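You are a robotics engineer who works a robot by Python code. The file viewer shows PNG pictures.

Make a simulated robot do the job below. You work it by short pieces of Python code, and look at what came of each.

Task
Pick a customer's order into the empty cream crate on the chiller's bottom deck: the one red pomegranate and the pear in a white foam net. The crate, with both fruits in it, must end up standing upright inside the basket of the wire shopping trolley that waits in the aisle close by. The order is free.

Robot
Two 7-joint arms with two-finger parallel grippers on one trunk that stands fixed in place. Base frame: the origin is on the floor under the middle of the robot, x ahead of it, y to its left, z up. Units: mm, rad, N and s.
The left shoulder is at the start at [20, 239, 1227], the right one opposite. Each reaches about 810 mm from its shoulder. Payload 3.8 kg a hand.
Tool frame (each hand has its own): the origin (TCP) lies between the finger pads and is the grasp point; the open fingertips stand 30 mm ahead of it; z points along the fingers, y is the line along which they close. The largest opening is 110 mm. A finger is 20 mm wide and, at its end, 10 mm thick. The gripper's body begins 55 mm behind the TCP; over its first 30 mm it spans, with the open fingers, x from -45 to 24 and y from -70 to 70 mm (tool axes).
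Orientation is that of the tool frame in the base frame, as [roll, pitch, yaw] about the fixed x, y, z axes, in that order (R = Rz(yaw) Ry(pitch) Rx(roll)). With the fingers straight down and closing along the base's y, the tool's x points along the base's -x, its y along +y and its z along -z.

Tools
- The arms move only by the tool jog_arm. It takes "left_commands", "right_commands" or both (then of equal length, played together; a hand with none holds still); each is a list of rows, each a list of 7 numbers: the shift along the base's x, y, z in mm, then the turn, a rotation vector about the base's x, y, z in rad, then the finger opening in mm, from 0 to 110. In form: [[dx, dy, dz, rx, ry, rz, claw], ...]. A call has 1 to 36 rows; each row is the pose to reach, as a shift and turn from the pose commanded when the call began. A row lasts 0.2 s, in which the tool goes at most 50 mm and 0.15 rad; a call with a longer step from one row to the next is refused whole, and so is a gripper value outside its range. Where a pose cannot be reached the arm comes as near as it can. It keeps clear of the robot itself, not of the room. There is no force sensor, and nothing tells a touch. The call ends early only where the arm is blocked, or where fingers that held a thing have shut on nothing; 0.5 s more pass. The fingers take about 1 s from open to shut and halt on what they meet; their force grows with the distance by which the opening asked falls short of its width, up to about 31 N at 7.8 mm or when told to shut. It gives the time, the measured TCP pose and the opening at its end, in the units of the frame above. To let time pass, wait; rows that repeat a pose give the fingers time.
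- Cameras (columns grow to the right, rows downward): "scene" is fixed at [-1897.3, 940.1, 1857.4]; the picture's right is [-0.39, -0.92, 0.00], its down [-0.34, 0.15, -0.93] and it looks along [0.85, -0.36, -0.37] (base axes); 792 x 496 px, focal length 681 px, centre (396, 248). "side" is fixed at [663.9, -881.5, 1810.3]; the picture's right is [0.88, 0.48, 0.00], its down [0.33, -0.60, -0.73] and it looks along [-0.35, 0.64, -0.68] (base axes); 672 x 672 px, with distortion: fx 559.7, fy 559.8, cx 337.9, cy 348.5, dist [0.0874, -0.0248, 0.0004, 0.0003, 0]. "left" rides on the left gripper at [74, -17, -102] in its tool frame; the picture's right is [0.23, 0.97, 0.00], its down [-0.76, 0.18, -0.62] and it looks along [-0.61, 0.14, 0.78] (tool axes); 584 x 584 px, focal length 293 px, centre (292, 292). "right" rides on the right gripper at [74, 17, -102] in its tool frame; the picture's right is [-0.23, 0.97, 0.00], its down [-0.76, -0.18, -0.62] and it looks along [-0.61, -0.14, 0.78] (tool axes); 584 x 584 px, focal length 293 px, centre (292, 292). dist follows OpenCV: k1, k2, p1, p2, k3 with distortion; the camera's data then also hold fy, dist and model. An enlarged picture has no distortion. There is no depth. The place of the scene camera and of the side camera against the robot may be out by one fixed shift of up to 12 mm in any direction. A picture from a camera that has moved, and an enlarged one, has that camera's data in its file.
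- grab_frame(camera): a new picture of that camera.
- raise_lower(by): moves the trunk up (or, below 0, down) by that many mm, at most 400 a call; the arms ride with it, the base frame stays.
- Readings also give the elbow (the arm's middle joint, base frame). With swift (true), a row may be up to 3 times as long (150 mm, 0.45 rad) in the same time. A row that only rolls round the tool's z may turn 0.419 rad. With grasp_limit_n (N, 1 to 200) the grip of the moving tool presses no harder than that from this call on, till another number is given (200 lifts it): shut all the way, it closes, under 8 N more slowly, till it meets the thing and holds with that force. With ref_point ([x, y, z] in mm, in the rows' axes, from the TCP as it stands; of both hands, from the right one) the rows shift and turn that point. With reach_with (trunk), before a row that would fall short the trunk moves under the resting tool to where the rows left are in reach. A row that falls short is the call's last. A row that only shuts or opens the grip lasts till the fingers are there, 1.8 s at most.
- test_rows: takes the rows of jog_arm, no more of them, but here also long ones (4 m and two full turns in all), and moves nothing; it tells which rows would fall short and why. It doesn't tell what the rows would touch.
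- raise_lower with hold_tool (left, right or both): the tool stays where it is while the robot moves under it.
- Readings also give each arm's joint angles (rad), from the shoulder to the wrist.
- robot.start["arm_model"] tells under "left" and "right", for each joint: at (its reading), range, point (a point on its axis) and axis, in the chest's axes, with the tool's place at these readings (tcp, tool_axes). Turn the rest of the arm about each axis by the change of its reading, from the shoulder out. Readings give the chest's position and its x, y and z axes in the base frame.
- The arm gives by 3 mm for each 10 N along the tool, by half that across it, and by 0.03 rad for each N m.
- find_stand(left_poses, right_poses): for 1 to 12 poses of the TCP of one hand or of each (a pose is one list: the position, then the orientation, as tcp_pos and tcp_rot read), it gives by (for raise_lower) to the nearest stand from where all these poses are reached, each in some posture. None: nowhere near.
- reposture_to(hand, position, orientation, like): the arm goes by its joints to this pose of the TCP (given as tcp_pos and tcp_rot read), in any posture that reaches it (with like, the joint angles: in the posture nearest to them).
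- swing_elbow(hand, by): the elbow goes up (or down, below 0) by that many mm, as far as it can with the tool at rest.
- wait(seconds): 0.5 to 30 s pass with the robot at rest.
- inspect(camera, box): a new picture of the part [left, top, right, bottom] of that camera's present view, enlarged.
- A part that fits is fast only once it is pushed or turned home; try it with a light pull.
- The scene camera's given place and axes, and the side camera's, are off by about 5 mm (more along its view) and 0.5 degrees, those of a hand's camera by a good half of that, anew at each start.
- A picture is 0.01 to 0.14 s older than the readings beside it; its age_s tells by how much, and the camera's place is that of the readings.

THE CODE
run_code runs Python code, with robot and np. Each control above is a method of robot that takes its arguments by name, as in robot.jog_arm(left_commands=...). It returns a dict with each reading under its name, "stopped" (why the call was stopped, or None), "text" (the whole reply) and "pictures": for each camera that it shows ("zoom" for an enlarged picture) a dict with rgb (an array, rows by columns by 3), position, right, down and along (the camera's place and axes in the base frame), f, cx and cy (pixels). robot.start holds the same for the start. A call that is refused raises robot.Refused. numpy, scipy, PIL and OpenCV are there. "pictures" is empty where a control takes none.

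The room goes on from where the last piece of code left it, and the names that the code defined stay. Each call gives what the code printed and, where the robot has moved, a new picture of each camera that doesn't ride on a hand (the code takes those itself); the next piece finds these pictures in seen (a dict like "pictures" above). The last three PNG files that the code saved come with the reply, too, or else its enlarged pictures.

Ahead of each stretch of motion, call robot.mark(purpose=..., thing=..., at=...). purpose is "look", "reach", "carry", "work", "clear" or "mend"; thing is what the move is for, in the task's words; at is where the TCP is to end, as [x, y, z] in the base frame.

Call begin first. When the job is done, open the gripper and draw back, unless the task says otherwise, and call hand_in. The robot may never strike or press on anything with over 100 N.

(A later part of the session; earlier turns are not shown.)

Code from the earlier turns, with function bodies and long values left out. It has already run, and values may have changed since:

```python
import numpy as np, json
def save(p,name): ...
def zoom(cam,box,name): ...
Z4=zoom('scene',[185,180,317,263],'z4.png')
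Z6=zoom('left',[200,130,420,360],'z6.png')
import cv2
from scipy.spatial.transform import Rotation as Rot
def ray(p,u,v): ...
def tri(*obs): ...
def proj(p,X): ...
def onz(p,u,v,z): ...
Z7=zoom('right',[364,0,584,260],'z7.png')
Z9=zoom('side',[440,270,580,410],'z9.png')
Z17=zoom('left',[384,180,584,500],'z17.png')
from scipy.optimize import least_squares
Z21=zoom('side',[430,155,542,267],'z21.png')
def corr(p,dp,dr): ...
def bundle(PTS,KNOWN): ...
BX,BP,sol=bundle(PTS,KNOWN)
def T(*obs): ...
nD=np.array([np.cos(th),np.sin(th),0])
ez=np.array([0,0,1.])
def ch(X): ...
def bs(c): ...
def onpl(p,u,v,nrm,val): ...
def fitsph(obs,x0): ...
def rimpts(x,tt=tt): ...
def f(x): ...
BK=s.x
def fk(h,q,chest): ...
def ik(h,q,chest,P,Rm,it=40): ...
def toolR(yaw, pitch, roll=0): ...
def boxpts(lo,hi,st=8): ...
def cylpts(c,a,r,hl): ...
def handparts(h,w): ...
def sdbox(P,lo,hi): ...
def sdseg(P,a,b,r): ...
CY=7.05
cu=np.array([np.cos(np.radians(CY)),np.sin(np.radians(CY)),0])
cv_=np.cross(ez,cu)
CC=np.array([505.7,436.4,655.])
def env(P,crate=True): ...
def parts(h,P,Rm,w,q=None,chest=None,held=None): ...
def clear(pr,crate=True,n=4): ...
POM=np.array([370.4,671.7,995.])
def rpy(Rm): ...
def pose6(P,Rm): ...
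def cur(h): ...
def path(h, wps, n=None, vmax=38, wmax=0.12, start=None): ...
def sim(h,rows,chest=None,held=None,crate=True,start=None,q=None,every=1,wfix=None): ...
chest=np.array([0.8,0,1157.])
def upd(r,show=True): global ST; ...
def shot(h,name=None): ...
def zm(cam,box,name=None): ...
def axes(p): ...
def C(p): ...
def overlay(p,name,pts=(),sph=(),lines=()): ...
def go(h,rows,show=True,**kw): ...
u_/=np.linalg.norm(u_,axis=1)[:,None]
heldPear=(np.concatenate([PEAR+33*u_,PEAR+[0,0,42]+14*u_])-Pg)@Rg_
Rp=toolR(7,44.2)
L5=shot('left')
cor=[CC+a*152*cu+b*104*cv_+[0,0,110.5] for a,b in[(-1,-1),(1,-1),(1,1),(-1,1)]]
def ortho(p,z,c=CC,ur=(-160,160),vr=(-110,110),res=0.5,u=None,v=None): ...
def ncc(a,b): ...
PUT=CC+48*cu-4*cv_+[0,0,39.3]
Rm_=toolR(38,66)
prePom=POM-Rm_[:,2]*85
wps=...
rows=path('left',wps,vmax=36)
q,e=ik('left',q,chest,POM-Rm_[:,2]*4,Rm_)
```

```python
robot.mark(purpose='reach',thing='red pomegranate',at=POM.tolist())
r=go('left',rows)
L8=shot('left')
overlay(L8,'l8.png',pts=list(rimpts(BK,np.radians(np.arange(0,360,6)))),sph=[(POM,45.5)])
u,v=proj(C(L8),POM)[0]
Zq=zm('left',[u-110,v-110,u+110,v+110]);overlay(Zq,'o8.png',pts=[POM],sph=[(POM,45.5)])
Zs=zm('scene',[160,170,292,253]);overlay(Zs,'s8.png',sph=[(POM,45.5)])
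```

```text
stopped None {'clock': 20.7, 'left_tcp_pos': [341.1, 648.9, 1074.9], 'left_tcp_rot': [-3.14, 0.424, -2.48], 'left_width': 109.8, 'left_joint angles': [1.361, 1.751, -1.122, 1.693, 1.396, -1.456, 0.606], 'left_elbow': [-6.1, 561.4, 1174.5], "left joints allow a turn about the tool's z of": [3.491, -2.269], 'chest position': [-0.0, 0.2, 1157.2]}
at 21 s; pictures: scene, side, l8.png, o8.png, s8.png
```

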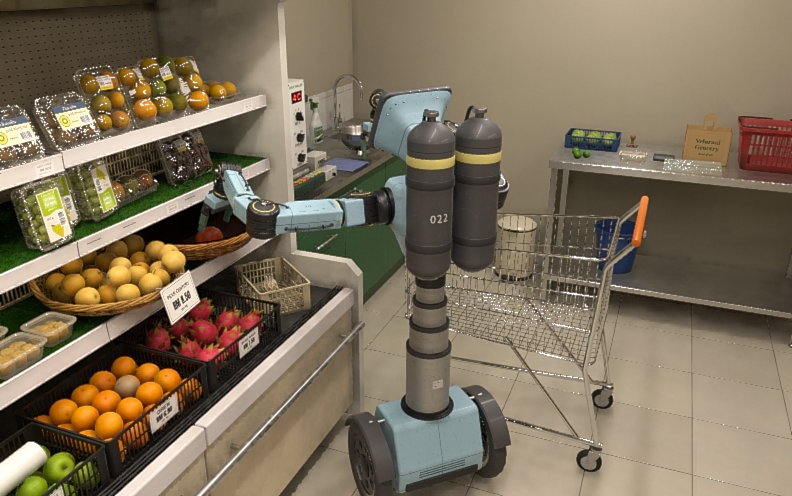

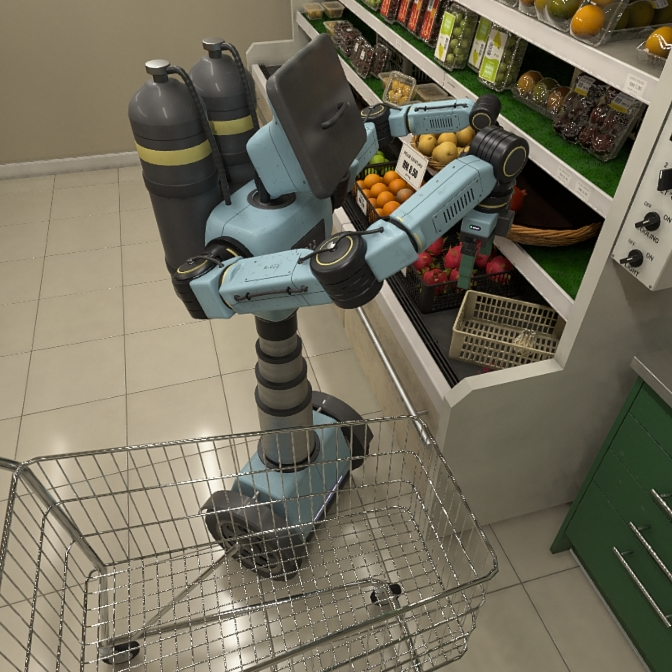

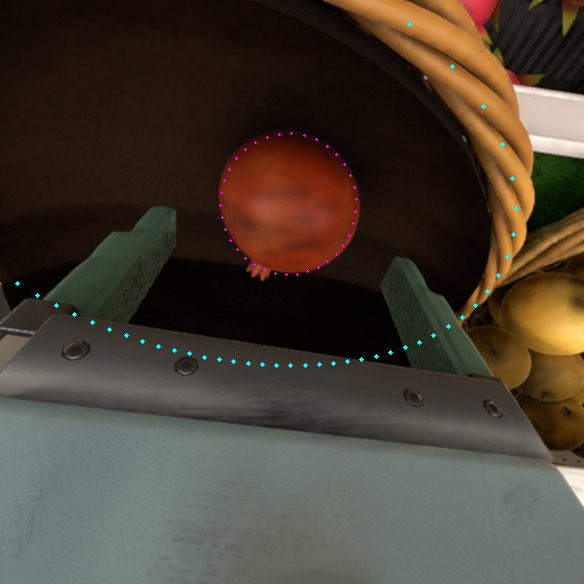

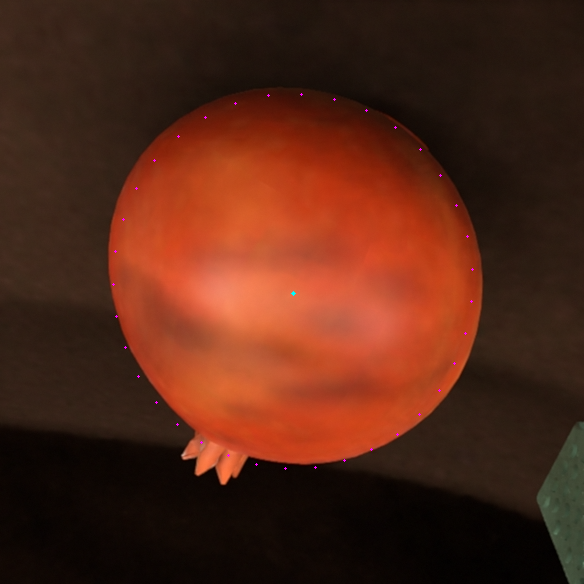

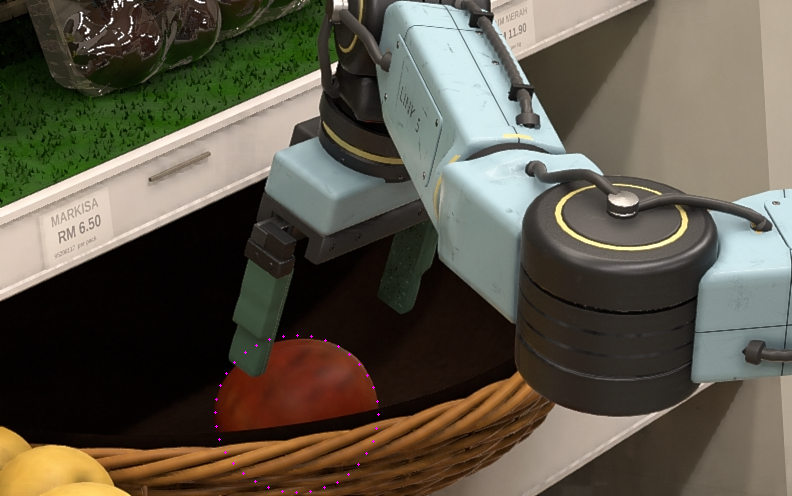

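```python
obs=[(Z4,66,350),(Z4,78,312),(Z4,120,283),(Z4,160,279),(Z4,200,292),(Z4,228,335),(Z17,284,138),(Z17,300,98),(Z17,350,80),(Z17,400,97),(Z17,415,130),(Z17,400,165),(Z17,320,185),(Z21,558,260),(Z21,545,315),(Z21,510,355),(Z21,460,368),
(Zq,108,255),(Zq,122,185),(Zq,175,122),(Zq,285,87),(Zq,390,117),(Zq,455,185),(Zq,482,290),(Zq,455,380),(Zq,390,440),(Zq,305,464),(Zq,165,400),(Zq,122,325)]
rs=[ray(C(p),u,v) for p,u,v in obs]
def f(x):
    c=x[:3];a=BP['crown']-c;a/=np.linalg.norm(a);S=np.eye(3)+(x[3]/x[4]-1)*np.outer(a,a)
    return [np.linalg.norm(np.cross(S@(c-o),S@d/np.linalg.norm(S@d)))-x[3] for o,d in rs]
s=least_squares(f,list(POM)+[47,42]);print(s.x,s.fun)
POM=s.x[:3].copy();pa=BP['crown']-POM;pa/=np.linalg.norm(pa);pr_eq,pr_pol=s.x[3:]
G=POM-Rm_[:,2]*4
rows=path('left',[(G-Rm_[:,2]*50,Rm_,110),(G,Rm_,110)],vmax=22)
sim('left',rows)
if np.abs(s.fun).max()<2.5:
    r=go('left',rows);print(G)
    L9=shot('left','l9.png')
```

```text
[369.951 671.831 994.321  46.229  44.628] [-0.558  0.427 -1.032 -1.148  0.822  0.638  0.191  0.884 -1.973 -0.368  1.214  1.184  1.314  2.436  0.428 -0.36  -2.939  0.159  1.373  1.043  0.257  0.303
  0.394  0.557  0.256 -0.831 -1.089 -1.969 -1.614]
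0 [ 702.  221. 1069.] [ 1.35  1.75 -1.13  1.69  1.39 -1.44  0.61]  [  -7.  561. 1176.] [(32, 'body', 's2'), (44, 'fing', 'basket'), (53, 'fing', 's2')]
1 [ 707.  221. 1058.] [ 1.34  1.74 -1.16  1.67  1.39 -1.41  0.61]  [  -4.  561. 1175.] [(27, 'body', 's2'), (43, 'fing', 'basket'), (52, 'fing', 's2')]
2 [ 715.  220. 1041.] [ 1.32  1.73 -1.19  1.65  1.38 -1.36  0.6 ]  [   1.  562. 1174.] [(23, 'body', 's2'), (40, 'fing', 'basket'), (52, 'fing', 's2')]
3 [ 723.  219. 1024.] [ 1.3   1.71 -1.22  1.62  1.38 -1.3   0.6 ]  [   6.  562. 1172.] [(22, 'body', 's2'), (37, 'fing', 'basket'), (46, 'cam', 'basket')]
4 [ 728.  218. 1011.] [ 1.29  1.7  -1.25  1.6   1.38 -1.26  0.6 ]  [  10.  562. 1170.] [(22, 'body', 's2'), (32, 'cam', 'basket'), (34, 'fing', 'basket')]
5 [ 732.  218. 1002.] [ 1.28  1.69 -1.26  1.58  1.37 -1.24  0.6 ]  [  13.  562. 1169.] [(22, 'body', 's2'), (23, 'cam', 'basket'), (32, 'fing', 'basket')]
6 [734. 218. 998.] [ 1.27  1.68 -1.27  1.57  1.37 -1.23  0.6 ]  [  15.  563. 1168.] [(19, 'cam', 'basket'), (22, 'body', 's2'), (31, 'fing', 'basket')]
at 21 s; pictures: none, as the robot has not moved
```

```python
r=go('left',rows);print(G)
L9=shot('left','l9.png')
Zs=zm('scene',[160,170,292,253]);overlay(Zs,'s9.png',sph=[(POM,45.5)])
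```

```text
stopped None {'clock': 22.4, 'left_tcp_pos': [370.4, 672.0, 996.6], 'left_tcp_rot': [3.142, 0.424, -2.48], 'left_width': 109.8, 'left_joint angles': [1.251, 1.682, -1.253, 1.566, 1.375, -1.211, 0.592], 'left_elbow': [13.6, 560.7, 1169.4], "left joints allow a turn about the tool's z of": [3.491, -2.269], 'chest position': [-0.0, 0.2, 1157.2]}
[368.669 670.829 997.975]
at 22 s; pictures: scene, side, l9.png, s9.png
```

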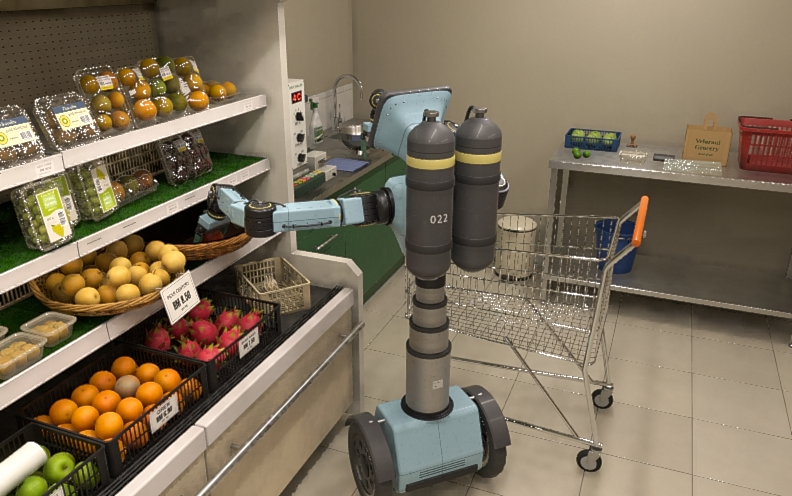

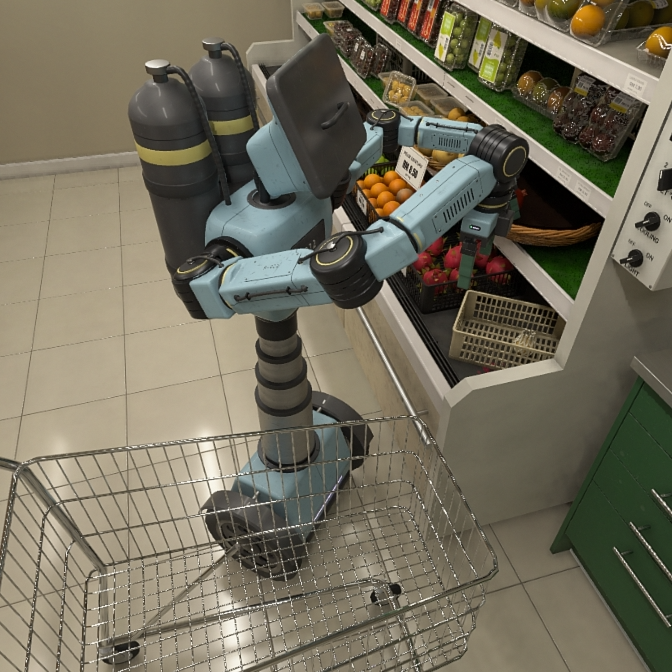

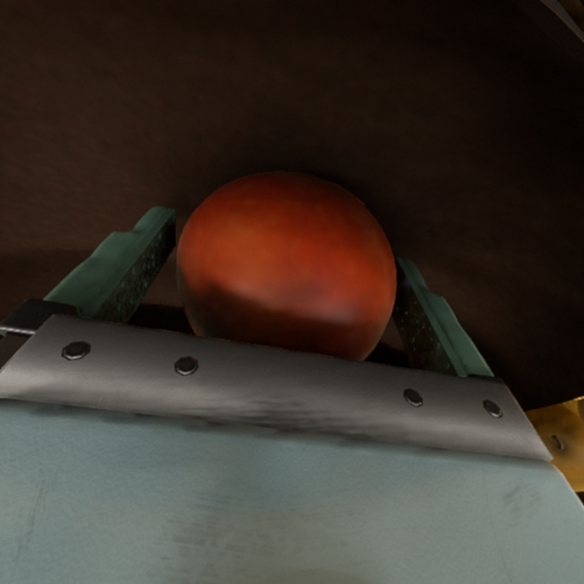

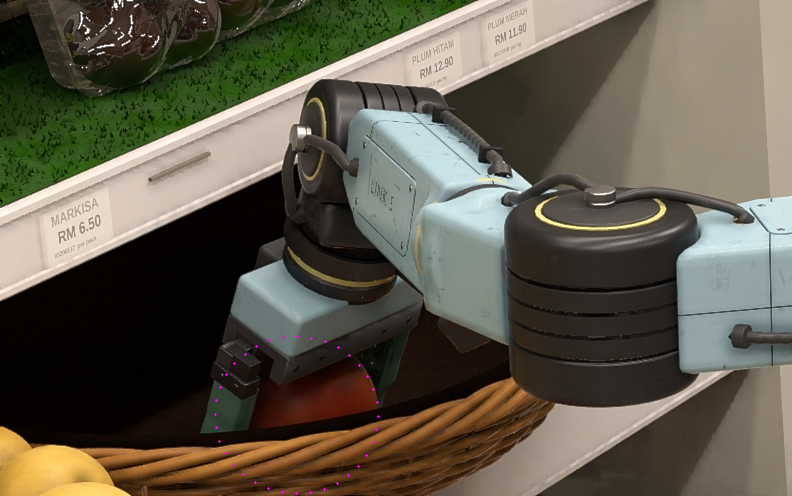

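```python
r=go('left',[[0,0,0,0,0,0,0]],grasp_limit_n=16)
L10=shot('left','l10.png')
Pg,Rg_=cur('left')
heldPom=(np.concatenate([POM+47*u_,BP['crown']+8*u_])-Pg)@Rg_
Rq=toolR(7,83)
PUT2=CC-48*cu-4*cv_+[0,0,48.5];print(ch(PUT2))
wps=[(Pg+[0,0,30]-12*nD,Rg_,0),(bs([680,190,1090]),toolR(34,66),0),(bs([610,50,1100]),toolR(22,68),0),(bs([580,-45,1040]),toolR(10,72),0),(bs([580,-48,920]),toolR(7,79),0),(bs([605,-32,810]),Rq,0),(PUT2+[0,0,30],Rq,0),(PUT2,Rq,0)]
rows=path('left',wps,vmax=30)
q=sim('left',rows,held=heldPom,wfix=93);print(len(rows))
print(robot.test_rows(left_commands=rows.tolist())['text'])
```

```text
stopped None {'clock': 23.6, 'left_tcp_pos': [370.2, 672.4, 996.5], 'left_tcp_rot': [3.137, 0.421, -2.481], 'left_width': 92.4, 'left_joint angles': [1.25, 1.681, -1.251, 1.564, 1.372, -1.218, 0.592], 'left_elbow': [16.9, 561.0, 1169.3], "left joints allow a turn about the tool's z of": [3.491, -2.269], 'chest position': [-0.1, 0.2, 1157.2]}
[625.965 -19.361 703.5  ]
0 [ 733.  218. 1006.] [ 1.26  1.69 -1.23  1.58  1.37 -1.25  0.6 ]  [  14.  562. 1169.] [(20, 'body', 's2'), (20, 'held', 's1'), (26, 'cam', 'basket')]
1 [ 726.  218. 1024.] [ 1.28  1.7  -1.2   1.61  1.37 -1.3   0.6 ]  [   9.  562. 1172.] [(20, 'body', 's2'), (34, 'held', 's1'), (36, 'held', 'basket')]
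2 [ 712.  214. 1049.] [ 1.31  1.72 -1.15  1.66  1.38 -1.38  0.61]  [   3.  562. 1174.] [(22, 'body', 's2'), (38, 'held', 'basket'), (44, 'held', 's2')]
3 [ 698.  205. 1073.] [ 1.34  1.72 -1.1   1.71  1.39 -1.46  0.61]  [   0.  562. 1176.] [(23, 'held', 's2'), (35, 'body', 's2'), (39, 'held', 'basket')]
4 [ 680.  190. 1090.] [ 1.37  1.72 -1.07  1.77  1.41 -1.52  0.63]  [  -0.  562. 1176.] [(26, 'held', 's2'), (39, 'held', 'basket'), (52, 'body', 's2')]
5 [ 663.  168. 1094.] [ 1.37  1.71 -1.05  1.85  1.42 -1.55  0.68]  [   4.  562. 1175.] [(32, 'held', 'basket'), (43, 'fing', 'basket'), (43, 'held', 's2')]
6 [ 649.  142. 1097.] [ 1.38  1.67 -1.04  1.9   1.42 -1.59  0.73]  [  16.  562. 1173.] [(26, 'held', 'basket'), (37, 'fing', 'basket'), (57, 'held', 's2')]
7 [ 636.  116. 1098.] [ 1.39  1.62 -1.02  1.94  1.42 -1.62  0.77]  [  32.  562. 1171.] [(22, 'held', 'basket'), (41, 'fing', 'basket'), (70, 'held', 's2')]
8 [ 625.   89. 1099.] [ 1.39  1.56 -1.01  1.96  1.42 -1.66  0.81]  [  51.  561. 1168.] [(23, 'held', 'basket'), (45, 'fing', 'basket'), (82, 'held', 's2')]
9 [ 615.   62. 1100.] [ 1.4   1.49 -1.    1.98  1.42 -1.69  0.84]  [  73.  558. 1164.] [(28, 'held', 'basket'), (41, 'fing', 'basket'), (94, 'held', 's2')]
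10 [ 604.   35. 1098.] [ 1.41  1.42 -1.01  1.99  1.41 -1.71  0.86]  [  95.  554. 1161.] [(37, 'held', 'basket'), (39, 'fing', 'basket'), (105, 'held', 's2')]
11 [ 596.    8. 1089.] [ 1.4   1.36 -1.02  1.99  1.4  -1.71  0.88]  [ 115.  549. 1157.] [(35, 'fing', 'basket'), (44, 'held', 'basket'), (116, 'held', 's2')]
12 [ 588.  -16. 1075.] [ 1.38  1.3  -1.04  1.99  1.38 -1.7   0.88]  [ 133.  542. 1151.] [(37, 'fing', 'basket'), (53, 'held', 'basket'), (113, 'body', 'basket')]
13 [ 582.  -37. 1057.] [ 1.36  1.24 -1.06  1.98  1.37 -1.67  0.87]  [ 148.  536. 1144.] [(44, 'fing', 'basket'), (62, 'held', 'basket'), (101, 'elbow', 'basket')]
14 [ 580.  -46. 1030.] [ 1.31  1.23 -1.09  1.97  1.35 -1.63  0.85]  [ 152.  534. 1137.] [(48, 'fing', 'basket'), (64, 'held', 'basket'), (92, 'body', 'basket')]
15 [ 580.  -47. 1001.] [ 1.27  1.22 -1.12  1.95  1.33 -1.58  0.83]  [ 152.  533. 1129.] [(47, 'fing', 'basket'), (66, 'held', 'basket'), (75, 'body', 'basket')]
16 [580. -48. 971.] [ 1.22  1.22 -1.15  1.93  1.31 -1.53  0.81]  [ 153.  532. 1121.] [(49, 'fing', 'basket'), (64, 'body', 'basket'), (70, 'fing', 's1')]
17 [580. -48. 942.] [ 1.17  1.2  -1.18  1.9   1.29 -1.49  0.79]  [ 155.  530. 1113.] [(50, 'fing', 'basket'), (64, 'body', 'basket'), (70, 'fing', 's1')]
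18 [580. -48. 913.] [ 1.13  1.19 -1.21  1.87  1.27 -1.44  0.78]  [ 157.  527. 1104.] [(58, 'fing', 'basket'), (63, 'fore', 'basket'), (64, 'body', 'basket')]
19 [584. -45. 884.] [ 1.09  1.17 -1.23  1.82  1.26 -1.39  0.76]  [ 159.  525. 1096.] [(48, 'fore', 'basket'), (62, 'wrist', 'basket'), (63, 'body', 'basket')]
20 [591. -41. 857.] [ 1.05  1.15 -1.25  1.75  1.25 -1.34  0.72]  [ 161.  522. 1087.] [(34, 'fore', 'basket'), (45, 'wrist', 'basket'), (58, 'held', 'crate')]
21 [600. -35. 829.] [ 1.01  1.13 -1.27  1.68  1.24 -1.29  0.68]  [ 163.  519. 1079.] [(21, 'fore', 'basket'), (33, 'fing', 'crate'), (34, 'wrist', 'basket')]
22 [607. -31. 802.] [ 0.98  1.11 -1.29  1.61  1.23 -1.23  0.64]  [ 165.  515. 1070.] [(13, 'fore', 'basket'), (16, 'fing', 'crate'), (29, 'wrist', 'basket')]
23 [617. -25. 775.] [ 0.94  1.08 -1.3   1.53  1.22 -1.17  0.6 ]  [ 167.  510. 1060.] [(10, 'fore', 'basket'), (21, 'fing', 'crate'), (27, 'wrist', 'basket')]
24 [625. -20. 747.] [ 0.91  1.05 -1.32  1.44  1.22 -1.1   0.55]  [ 171.  504. 1049.] [(14, 'fore', 'basket'), (28, 'fing', 'crate'), (32, 'wrist', 'basket')]
25 [626. -19. 725.] [ 0.88  1.02 -1.33  1.38  1.21 -1.06  0.53]  [ 174.  498. 1039.] [(22, 'fore', 'basket'), (23, 'held', 'deck'), (29, 'fing', 'crate')]
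26 [626. -19. 711.] [ 0.86  0.99 -1.33  1.34  1.21 -1.03  0.52]  [ 177.  493. 1032.] [(8, 'held', 'deck'), (25, 'cam', 'crate'), (26, 'fing', 'deck')]
27 [626. -19. 704.] [ 0.86  0.98 -1.34  1.32  1.2  -1.02  0.51]  [ 178.  491. 1029.] [(1, 'held', 'deck'), (18, 'cam', 'crate'), (19, 'fing', 'deck')]
28
every row is in reach
at 24 s; pictures: scene, side, l10.png
```

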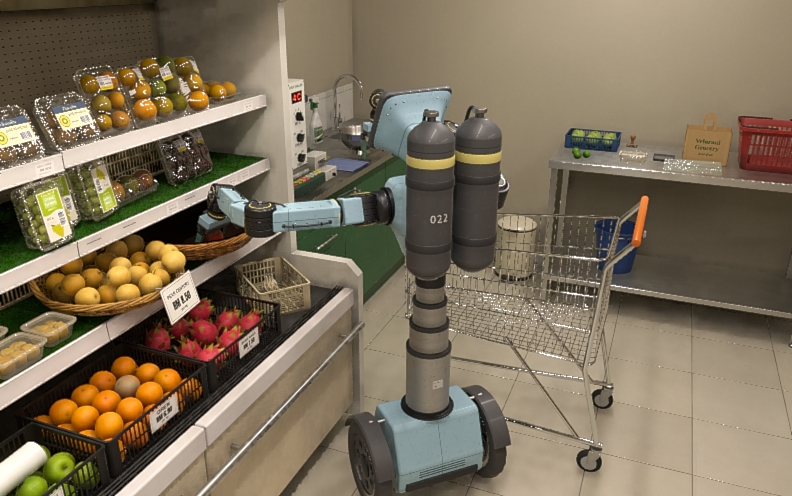

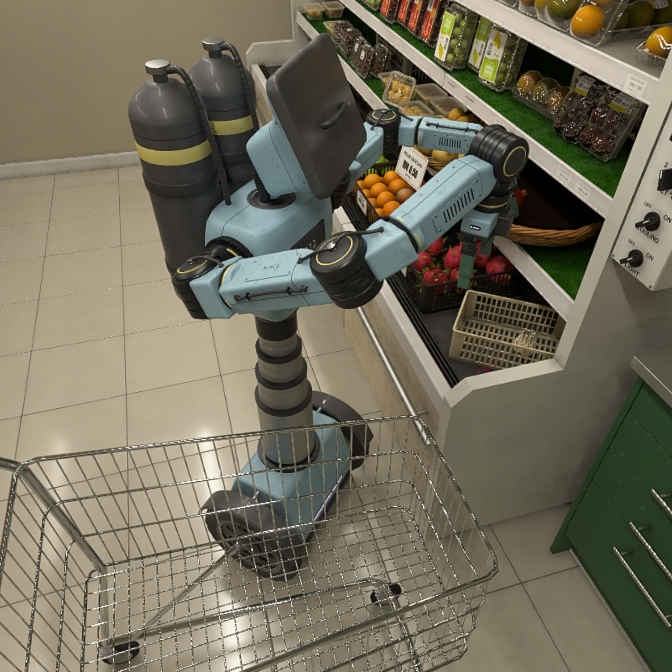

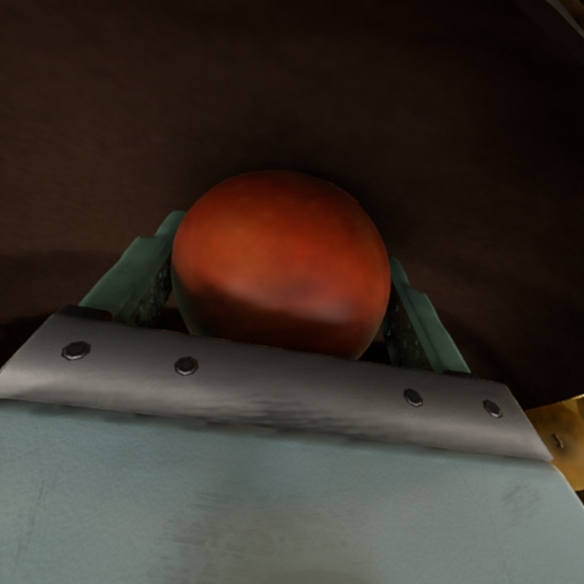

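```python
Rq=Rot.from_rotvec(cu*np.radians(8)).as_matrix()@toolR(7,83)
PUT2=CC-55*cu-4*cv_+[0,0,48.5]
wps=[(Pg+[0,0,30]-13*nD,Rg_,0),(bs([678,190,1092]),toolR(34,66),0),(bs([610,50,1102]),toolR(22,68),0),(bs([583,-42,1040]),toolR(10,72),0),(bs([588,-36,920]),Rot.from_rotvec(cu*np.radians(5)).as_matrix()@toolR(7,79),0),(bs([606,-22,810]),Rq,0),(PUT2+[0,0,30],Rq,0)]
rows=path('left',wps,vmax=32)
q=sim('left',rows,held=heldPom,wfix=93,every=2)
robot.mark(purpose='carry',thing='red pomegranate',at=PUT2.tolist())
r=go('left',rows)
L11=shot('left','l11.png')
Zs=zm('side',[440,260,570,390],'s11.png');Zc=zm('scene',[210,235,342,318],'c11.png')
```

```text
0 [ 732.  218. 1006.] [ 1.26  1.69 -1.23  1.58  1.37 -1.25  0.6 ]  [  14.  562. 1170.] [(20, 'held', 's1'), (21, 'body', 's2'), (26, 'cam', 'basket')]
2 [ 710.  214. 1051.] [ 1.31  1.72 -1.15  1.67  1.38 -1.39  0.61]  [   1.  562. 1175.] [(24, 'body', 's2'), (37, 'held', 'basket'), (43, 'held', 's2')]
4 [ 677.  189. 1092.] [ 1.37  1.73 -1.06  1.79  1.41 -1.53  0.64]  [  -1.  561. 1176.] [(29, 'held', 's2'), (38, 'held', 'basket'), (55, 'body', 's2')]
6 [ 646.  139. 1099.] [ 1.38  1.67 -1.03  1.91  1.43 -1.6   0.73]  [  17.  562. 1173.] [(27, 'held', 'basket'), (39, 'fing', 'basket'), (61, 'held', 's2')]
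8 [ 622.   83. 1101.] [ 1.4   1.54 -1.    1.97  1.42 -1.67  0.82]  [  56.  561. 1167.] [(26, 'held', 'basket'), (46, 'fing', 'basket'), (85, 'held', 's2')]
10 [ 602.   27. 1098.] [ 1.41  1.4  -1.    1.98  1.41 -1.72  0.86]  [ 101.  552. 1160.] [(39, 'fing', 'basket'), (40, 'held', 'basket'), (108, 'held', 's2')]
12 [ 588.  -24. 1069.] [ 1.37  1.28 -1.04  1.98  1.38 -1.68  0.87]  [ 138.  540. 1149.] [(37, 'fing', 'basket'), (54, 'held', 'basket'), (109, 'body', 'basket')]
14 [ 583.  -41. 1015.] [ 1.29  1.23 -1.11  1.96  1.33 -1.61  0.83]  [ 150.  535. 1134.] [(41, 'fing', 'basket'), (58, 'held', 'basket'), (79, 'body', 'basket')]
16 [586. -38. 955.] [ 1.2   1.21 -1.18  1.92  1.26 -1.55  0.8 ]  [ 154.  531. 1118.] [(42, 'fing', 'basket'), (56, 'body', 'basket'), (63, 'fing', 's1')]
18 [591. -34. 895.] [ 1.12  1.17 -1.24  1.85  1.19 -1.48  0.78]  [ 160.  525. 1100.] [(54, 'fing', 'basket'), (55, 'fore', 'basket'), (58, 'body', 'basket')]
20 [601. -25. 837.] [ 1.04  1.12 -1.3   1.73  1.13 -1.4   0.74]  [ 166.  517. 1081.] [(30, 'fore', 'basket'), (38, 'fing', 'crate'), (49, 'wrist', 'basket')]
22 [612. -19. 778.] [ 0.96  1.07 -1.34  1.6   1.08 -1.27  0.71]  [ 172.  508. 1060.] [(22, 'fing', 'crate'), (22, 'fore', 'basket'), (38, 'held', 'crate')]
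24 [619. -16. 741.] [ 0.92  1.02 -1.36  1.49  1.06 -1.18  0.68]  [ 177.  499. 1045.] [(24, 'fing', 'crate'), (27, 'fore', 'basket'), (39, 'held', 'deck')]
25 [620. -15. 734.] [ 0.91  1.01 -1.36  1.47  1.05 -1.17  0.67]  [ 178.  497. 1042.] [(24, 'fing', 'crate'), (29, 'fore', 'basket'), (31, 'held', 'deck')]
stopped None {'clock': 29.2, 'left_tcp_pos': [451.4, 426.5, 732.7], 'left_tcp_rot': [3.003, 0.123, -3.033], 'left_width': 91.8, 'left_joint angles': [0.925, 1.012, -1.389, 1.461, 1.066, -1.152, 0.675], 'left_elbow': [177.4, 495.4, 1043.6], "left joints allow a turn about the tool's z of": [3.665, -2.443], 'chest position': [0.2, 0.5, 1157.7]}
at 29 s; pictures: scene, side, l11.png, s11.png, c11.png
```

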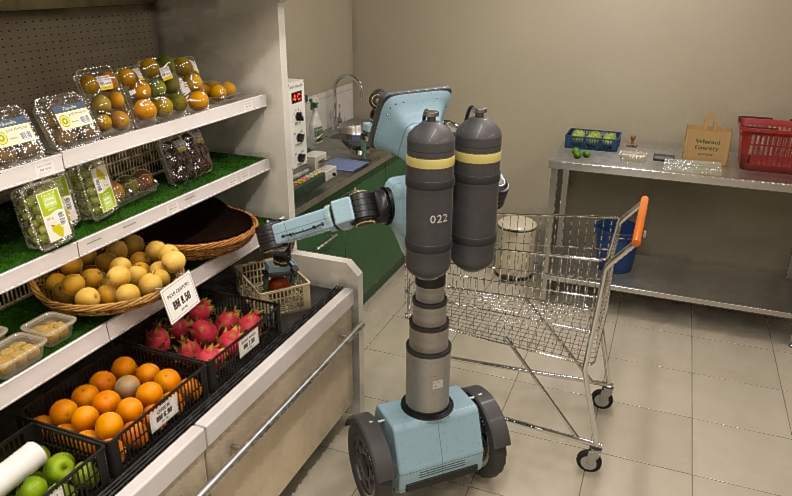

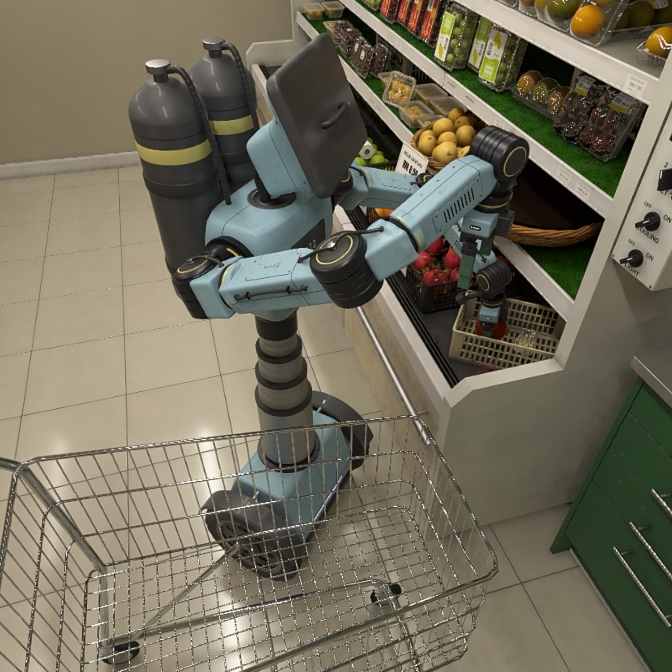

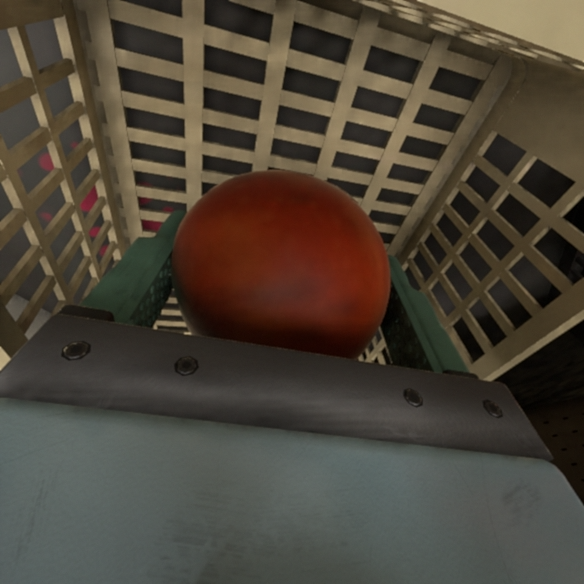

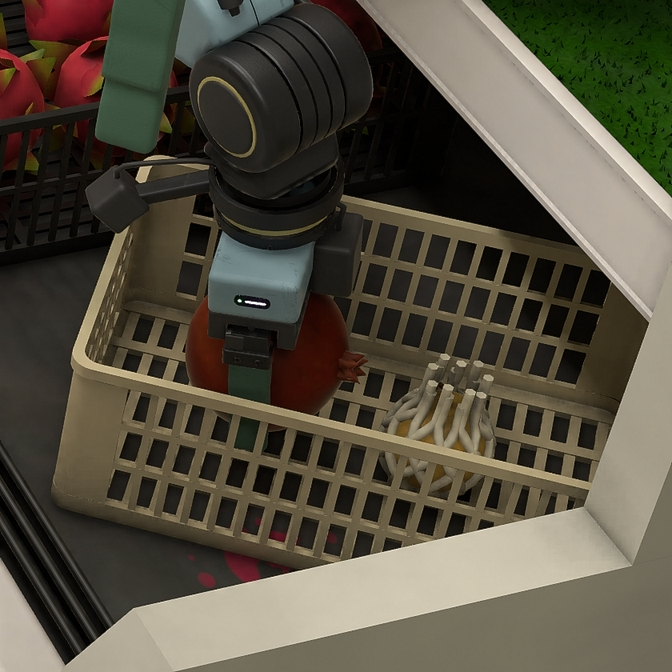

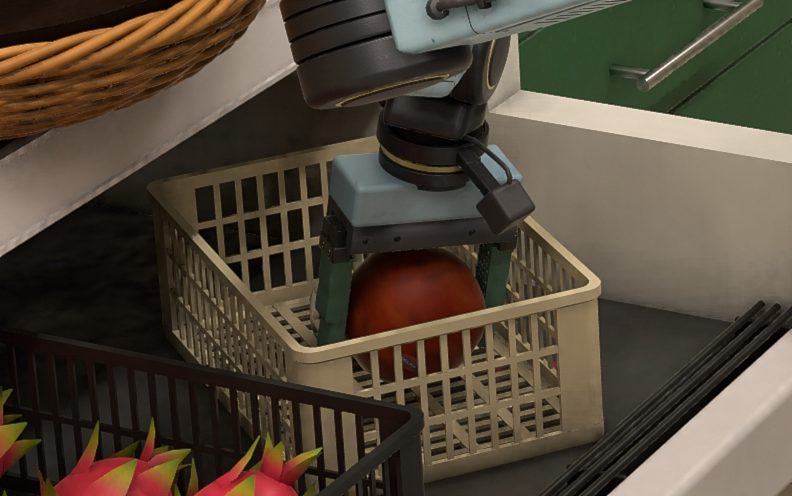

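```python
x,res=fitsph([(L11,172,262),(L11,190,207),(L11,230,179),(L11,278,170),(L11,330,184),(L11,372,222),(L11,390,280),(Zc,345,315),(Zc,486,310),(Zc,415,382),(Zc,380,374),(Zc,455,368),(Zs,187,350),(Zs,347,335)],[451,426,730,47]);print(x,res)
dz=float(np.clip(655.5-(x[2]-x[3]),-30,-26));print(dz)
r=go('left',[[0,0,dz*k,0,0,0,0] for k in (0.35,0.68,0.9,1.0)])
robot.mark(purpose='clear',thing='red pomegranate',at=(PUT2+[0,0,100]).tolist())
r=go('left',[[0,0,0,0,0,0,110]])
L12=shot('left','l12.png')
Zs=zm('side',[440,260,570,390],'s12.png');Zc=zm('scene',[210,235,342,318],'c12.png')
```

```text
[452.613 422.629 730.504  45.123] [-0.956  1.358  0.553  0.054 -0.045  0.607  1.315 -1.411  0.531  0.214  0.269 -0.225 -2.518  0.254]
-29.880164157637864
stopped None {'clock': 30.2, 'left_tcp_pos': [453.7, 425.3, 710.2], 'left_tcp_rot': [2.999, 0.125, -3.035], 'left_width': 91.8, 'left_joint angles': [0.892, 0.972, -1.393, 1.393, 1.044, -1.107, 0.668], 'left_elbow': [183.7, 486.9, 1033.0], "left joints allow a turn about the tool's z of": [3.665, -2.443], 'chest position': [-0.4, -0.4, 1158.2]}
stopped None {'clock': 30.9, 'left_tcp_pos': [451.5, 424.3, 704.7], 'left_tcp_rot': [3.005, 0.122, -3.032], 'left_width': 110.1, 'left_joint angles': [0.883, 0.969, -1.396, 1.386, 1.047, -1.093, 0.667], 'left_elbow': [182.9, 487.4, 1030.9], "left joints allow a turn about the tool's z of": [3.665, -2.443], 'chest position': [-0.2, -0.2, 1158.0]}
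at 31 s; pictures: scene, side, l12.png, s12.png, c12.png
```

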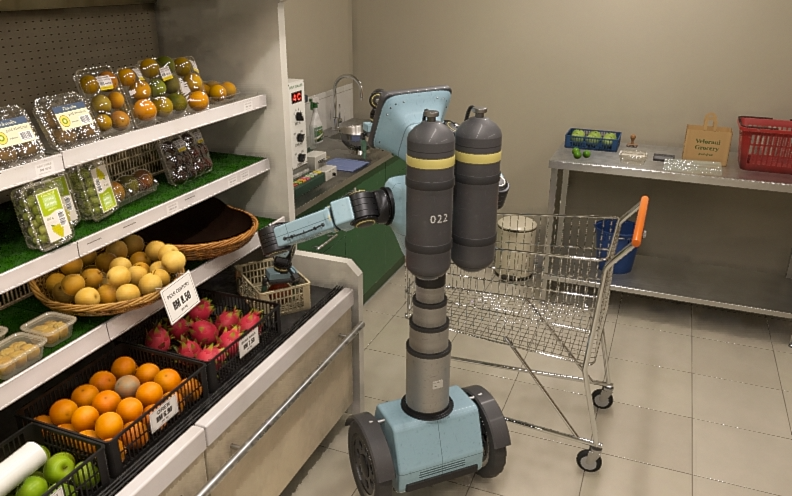

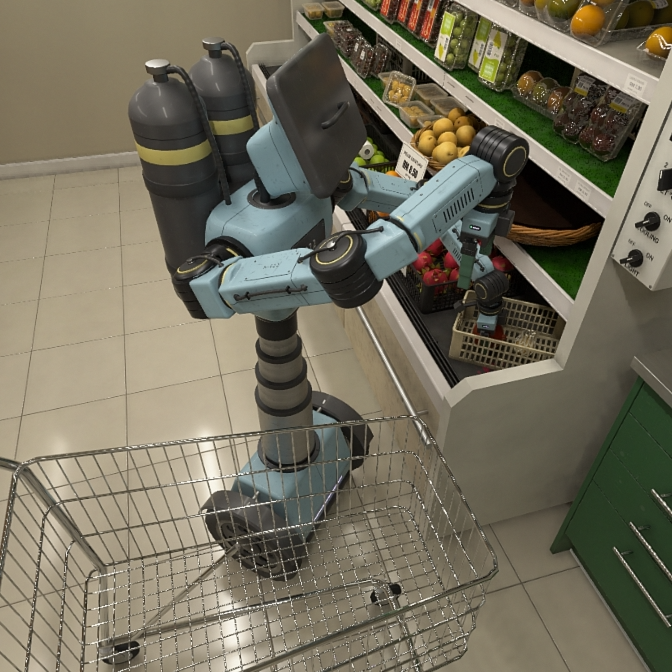

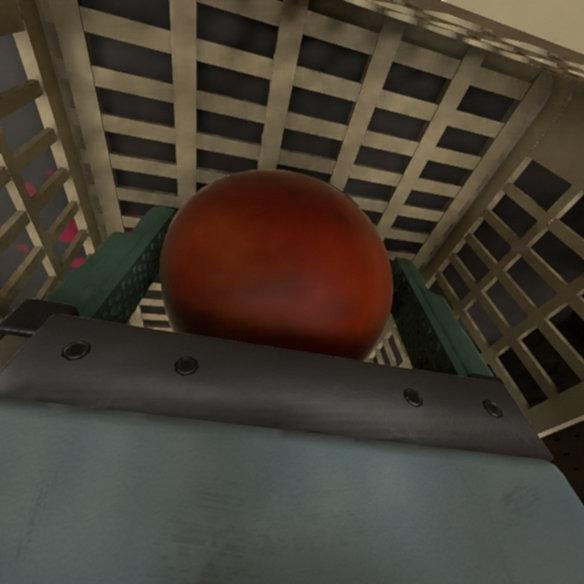

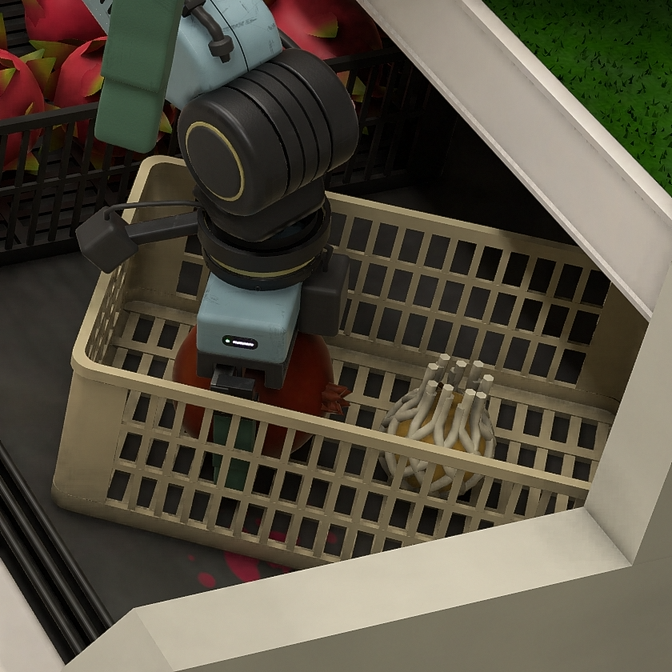

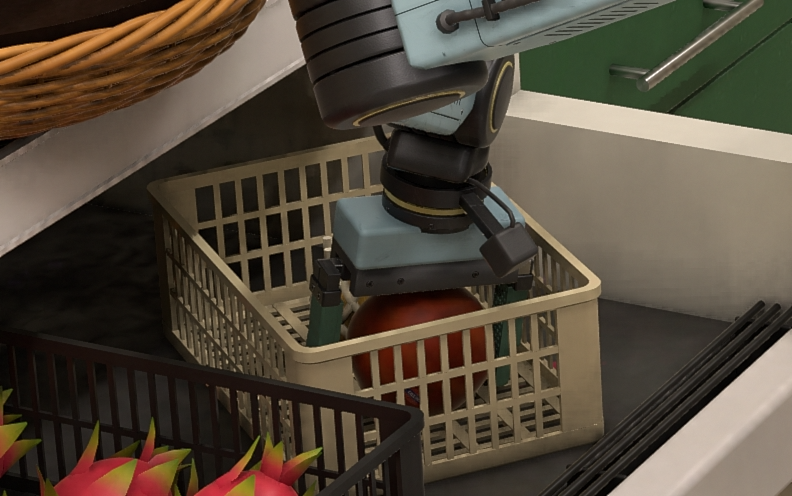

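```python
P0,R0_=cur('left');Rv=toolR(CY,90)
GR=CC-18*cu-100.5*cv_+[0,0,72]
wps=[(P0-R0_[:,2]*55,R0_,110),(P0-R0_[:,2]*95,R0_,108),(CC-48*cu-55*cv_+[0,0,168],toolR(CY,87),70),(GR+[0,0,82],Rv,36)]
rows=path('left',wps,vmax=26)
q=sim('left',rows)
robot.mark(purpose='reach',thing='cream crate',at=GR.tolist())
r=go('left',rows)
L13=shot('left')
overlay(L13,'l13.png',lines=[(cor[0],cor[0]+200*cu),(cor[0],cor[3])],pts=[GR+[0,0,38]])
Zs=zm('side',[440,260,570,390],'s13.png');Zc=zm('scene',[210,235,342,318],'c13.png')
```

```text
0 [618. -16. 713.] [ 0.89  0.98 -1.39  1.41  1.05 -1.11  0.68]  [ 182.  490. 1035.] [(11, 'fing', 'crate'), (19, 'fing', 'deck'), (23, 'cam', 'crate')]
1 [615. -17. 728.] [ 0.91  1.01 -1.39  1.47  1.05 -1.15  0.69]  [ 179.  496. 1042.] [(11, 'fing', 'crate'), (31, 'fore', 'basket'), (35, 'body', 'crate')]
2 [611. -18. 752.] [ 0.94  1.04 -1.38  1.54  1.06 -1.2   0.71]  [ 174.  503. 1052.] [(11, 'fing', 'crate'), (27, 'fore', 'basket'), (44, 'body', 'crate')]
3 [607. -18. 775.] [ 0.97  1.08 -1.36  1.61  1.08 -1.25  0.73]  [ 170.  509. 1062.] [(11, 'fing', 'crate'), (24, 'fore', 'basket'), (53, 'wrist', 'basket')]
4 [602. -19. 799.] [ 1.    1.1  -1.35  1.67  1.1  -1.3   0.74]  [ 167.  514. 1071.] [(17, 'fing', 'crate'), (25, 'fore', 'basket'), (49, 'wrist', 'basket')]
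5 [598. -35. 815.] [ 1.03  1.09 -1.32  1.65  1.19 -1.33  0.71]  [ 174.  511. 1074.] [(17, 'fing', 'crate'), (23, 'fore', 'basket'), (45, 'wrist', 'basket')]
6 [595. -57. 823.] [ 1.05  1.04 -1.3   1.59  1.27 -1.36  0.67]  [ 188.  502. 1071.] [(22, 'fore', 'basket'), (26, 'fing', 'crate'), (48, 'wrist', 'basket')]
7 [593. -81. 822.] [ 1.07  0.96 -1.3   1.52  1.28 -1.39  0.67]  [ 207.  486. 1065.] [(25, 'fing', 'crate'), (26, 'fore', 'basket'), (56, 'body', 's1')]
8 [591. -98. 817.] [ 1.09  0.9  -1.31  1.46  1.28 -1.41  0.66]  [ 221.  473. 1061.] [(22, 'fing', 'crate'), (30, 'fore', 'basket'), (56, 'body', 's1')]
9 [ 591. -109.  812.] [ 1.09  0.86 -1.31  1.41  1.28 -1.41  0.66]  [ 230.  463. 1057.] [(20, 'fing', 'crate'), (32, 'fore', 'basket'), (56, 'body', 's1')]
10 [ 591. -114.  809.] [ 1.09  0.84 -1.31  1.39  1.28 -1.41  0.66]  [ 234.  459. 1055.] [(19, 'fing', 'crate'), (34, 'fore', 'basket'), (56, 'body', 's1')]
stopped None {'clock': 33.7, 'left_tcp_pos': [501.3, 333.5, 808.7], 'left_tcp_rot': [3.138, -0.002, -3.02], 'left_width': 70.2, 'left_joint angles': [1.096, 0.834, -1.316, 1.386, 1.279, -1.415, 0.654], 'left_elbow': [235.4, 458.3, 1053.5], "left joints allow a turn about the tool's z of": [3.665, -2.443], 'chest position': [0.6, 0.3, 1156.9]}
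at 34 s; pictures: scene, side, l13.png, s13.png, c13.png
```

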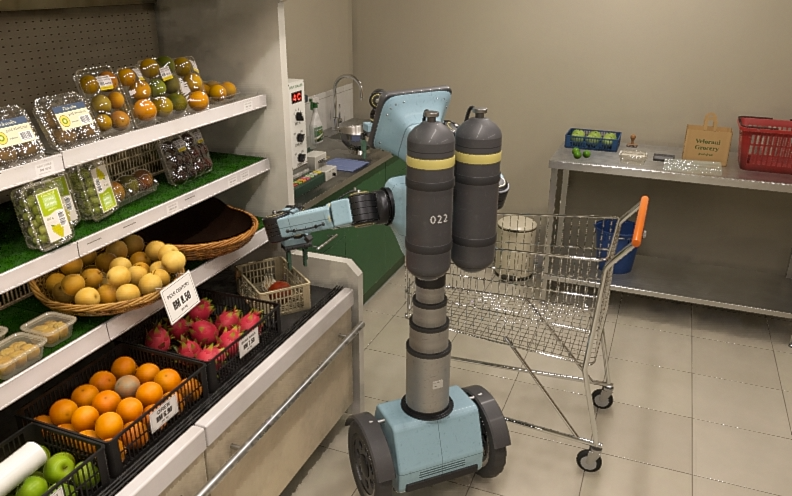

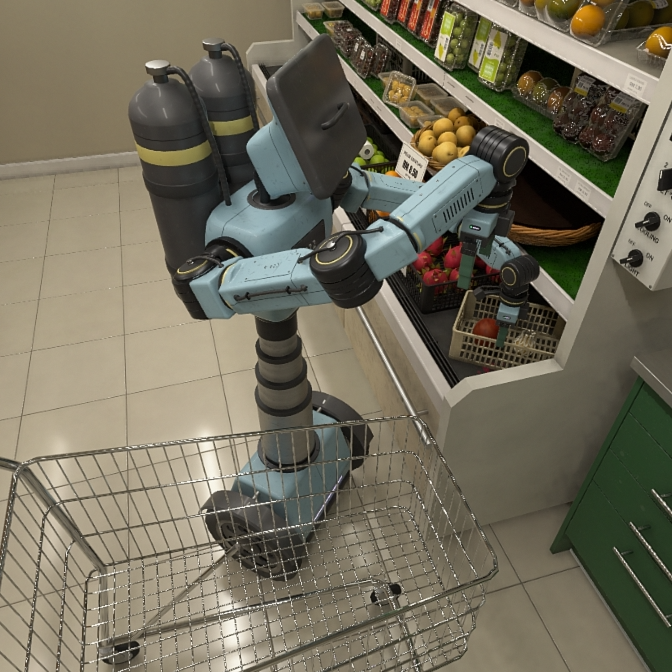

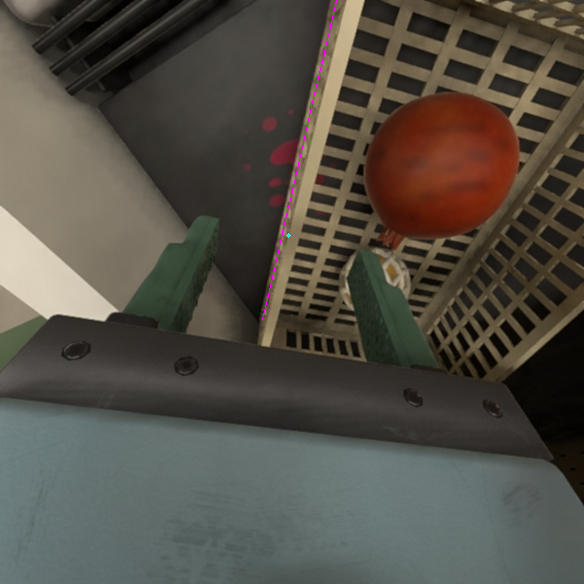

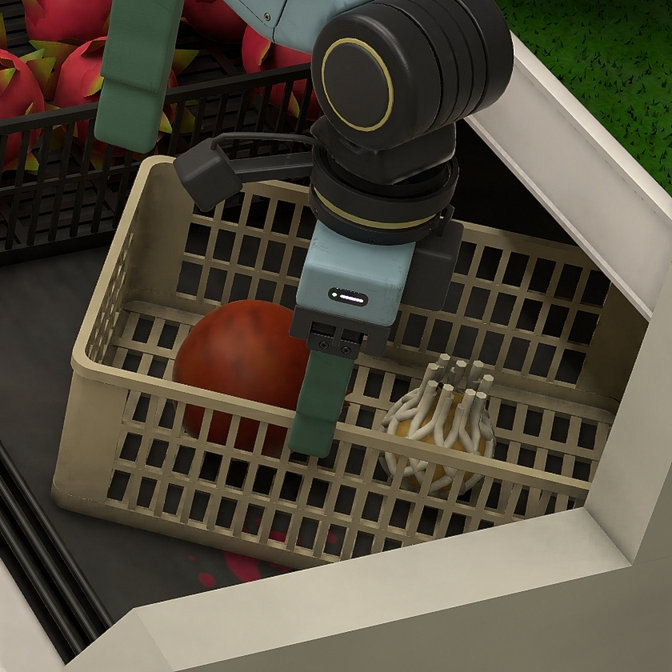

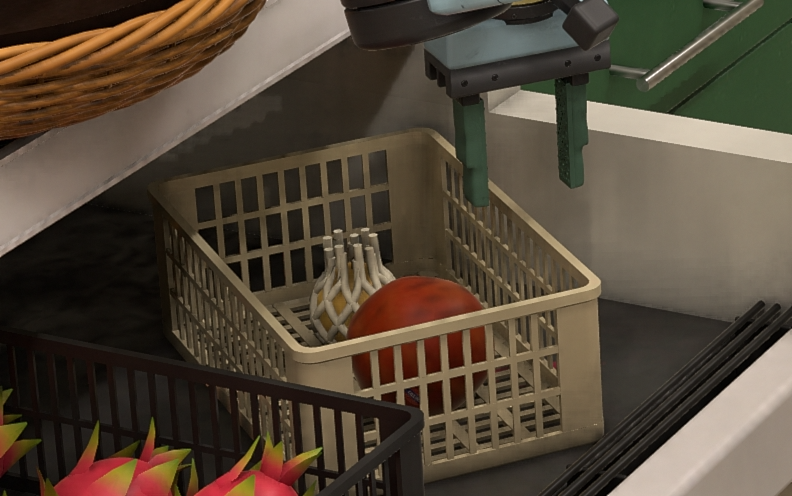

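```python
L14=shot('left','l14.png')
Zr=zm('left',[220,130,380,290],'r14.png')
Zc=zm('scene',[255,240,335,290],'c14.png')
```

```text
at 35 s; pictures: l14.png, r14.png, c14.png
```

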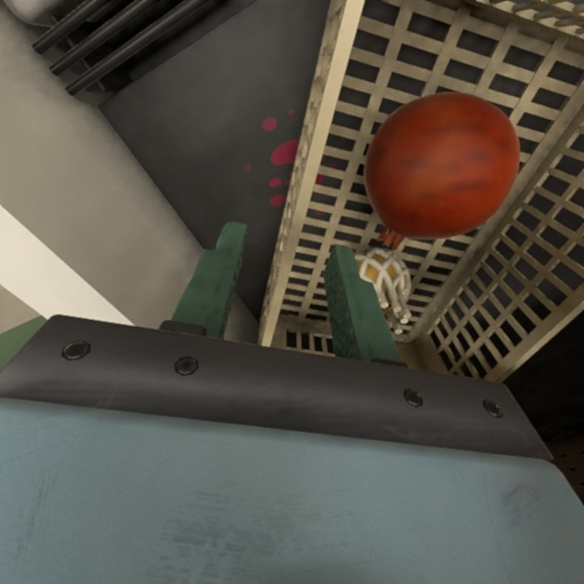

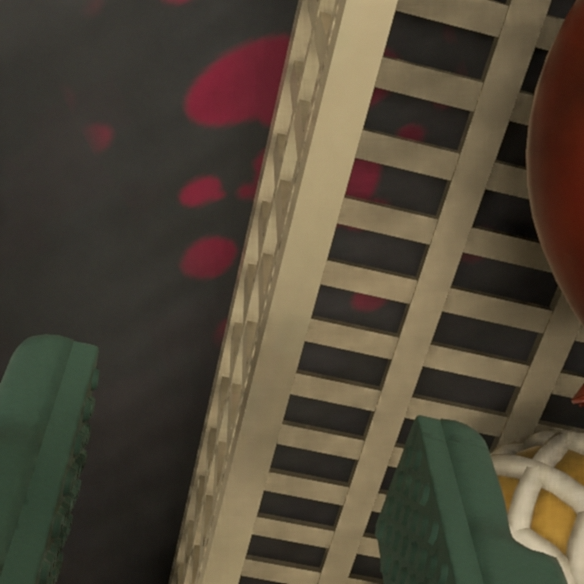

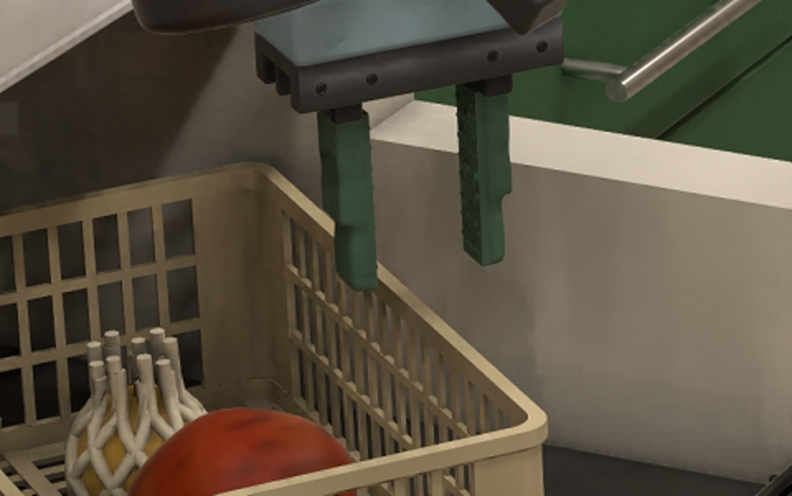

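```python
RK=np.stack([cu,cv_,ez],1)
E=np.array([(onpl(Zr,u,v,ez,765)-CC)@RK for u,v in [(347,0),(272,300),(203,583),(397,0),(318,295),(240,583)]]);print(E)
print('outer base',[(onpl(Zr,u,v,ez,655)-CC)@RK for u,v in [(299,0),(171,583)]])
x,res=fitsph([(L14,365,170),(L14,385,120),(L14,450,92),(L14,505,115),(L14,520,160),(L14,490,215),(L14,430,239),(L14,380,215),(Zc,240,408),(Zc,160,440),(Zc,340,445),(Zs,174,370),(Zs,200,320),(Zs,255,299)],[451,426,705,47]);print((x[:3]-CC)@RK,x[3],res)
vc=E[:,1].mean()+0.5
GR=CC-18*cu+vc*cv_+[0,0,71]
rows=path('left',[(GR+[0,0,55],Rv,30),(GR,Rv,28)],vmax=24)
r=go('left',rows,grasp_limit_n=200);print(GR)
L15=shot('left','l15.png')
```

```text
[[ -70.844 -100.224  110.   ]
 [ -31.492 -100.288  110.   ]
 [  21.267 -100.078  110.   ]
 [ -72.218  -94.273  110.   ]
 [ -33.701  -94.018  110.   ]
 [  19.845  -93.811  110.   ]]
outer base [array([-53.121, -98.062,   0.   ]), array([107.625, -97.296,   0.   ])]
[-57.183  -9.076  53.371] 45.010492226075115 [ 0.622  2.283 -0.901 -1.069  0.328 -0.023 -0.504 -1.493 -1.393  1.209  0.354 -1.328  0.28   1.635]
stopped None {'clock': 36.6, 'left_tcp_pos': [499.7, 341.0, 725.0], 'left_tcp_rot': [-3.141, 0.0, -3.022], 'left_width': 27.9, 'left_joint angles': [0.972, 0.749, -1.33, 1.196, 1.227, -1.251, 0.567], 'left_elbow': [235.2, 437.6, 1016.7], "left joints allow a turn about the tool's z of": [3.491, -2.443], 'chest position': [0.7, 0.3, 1156.9]}
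[499.694 338.306 726.   ]
at 37 s; pictures: scene, side, l15.png
```

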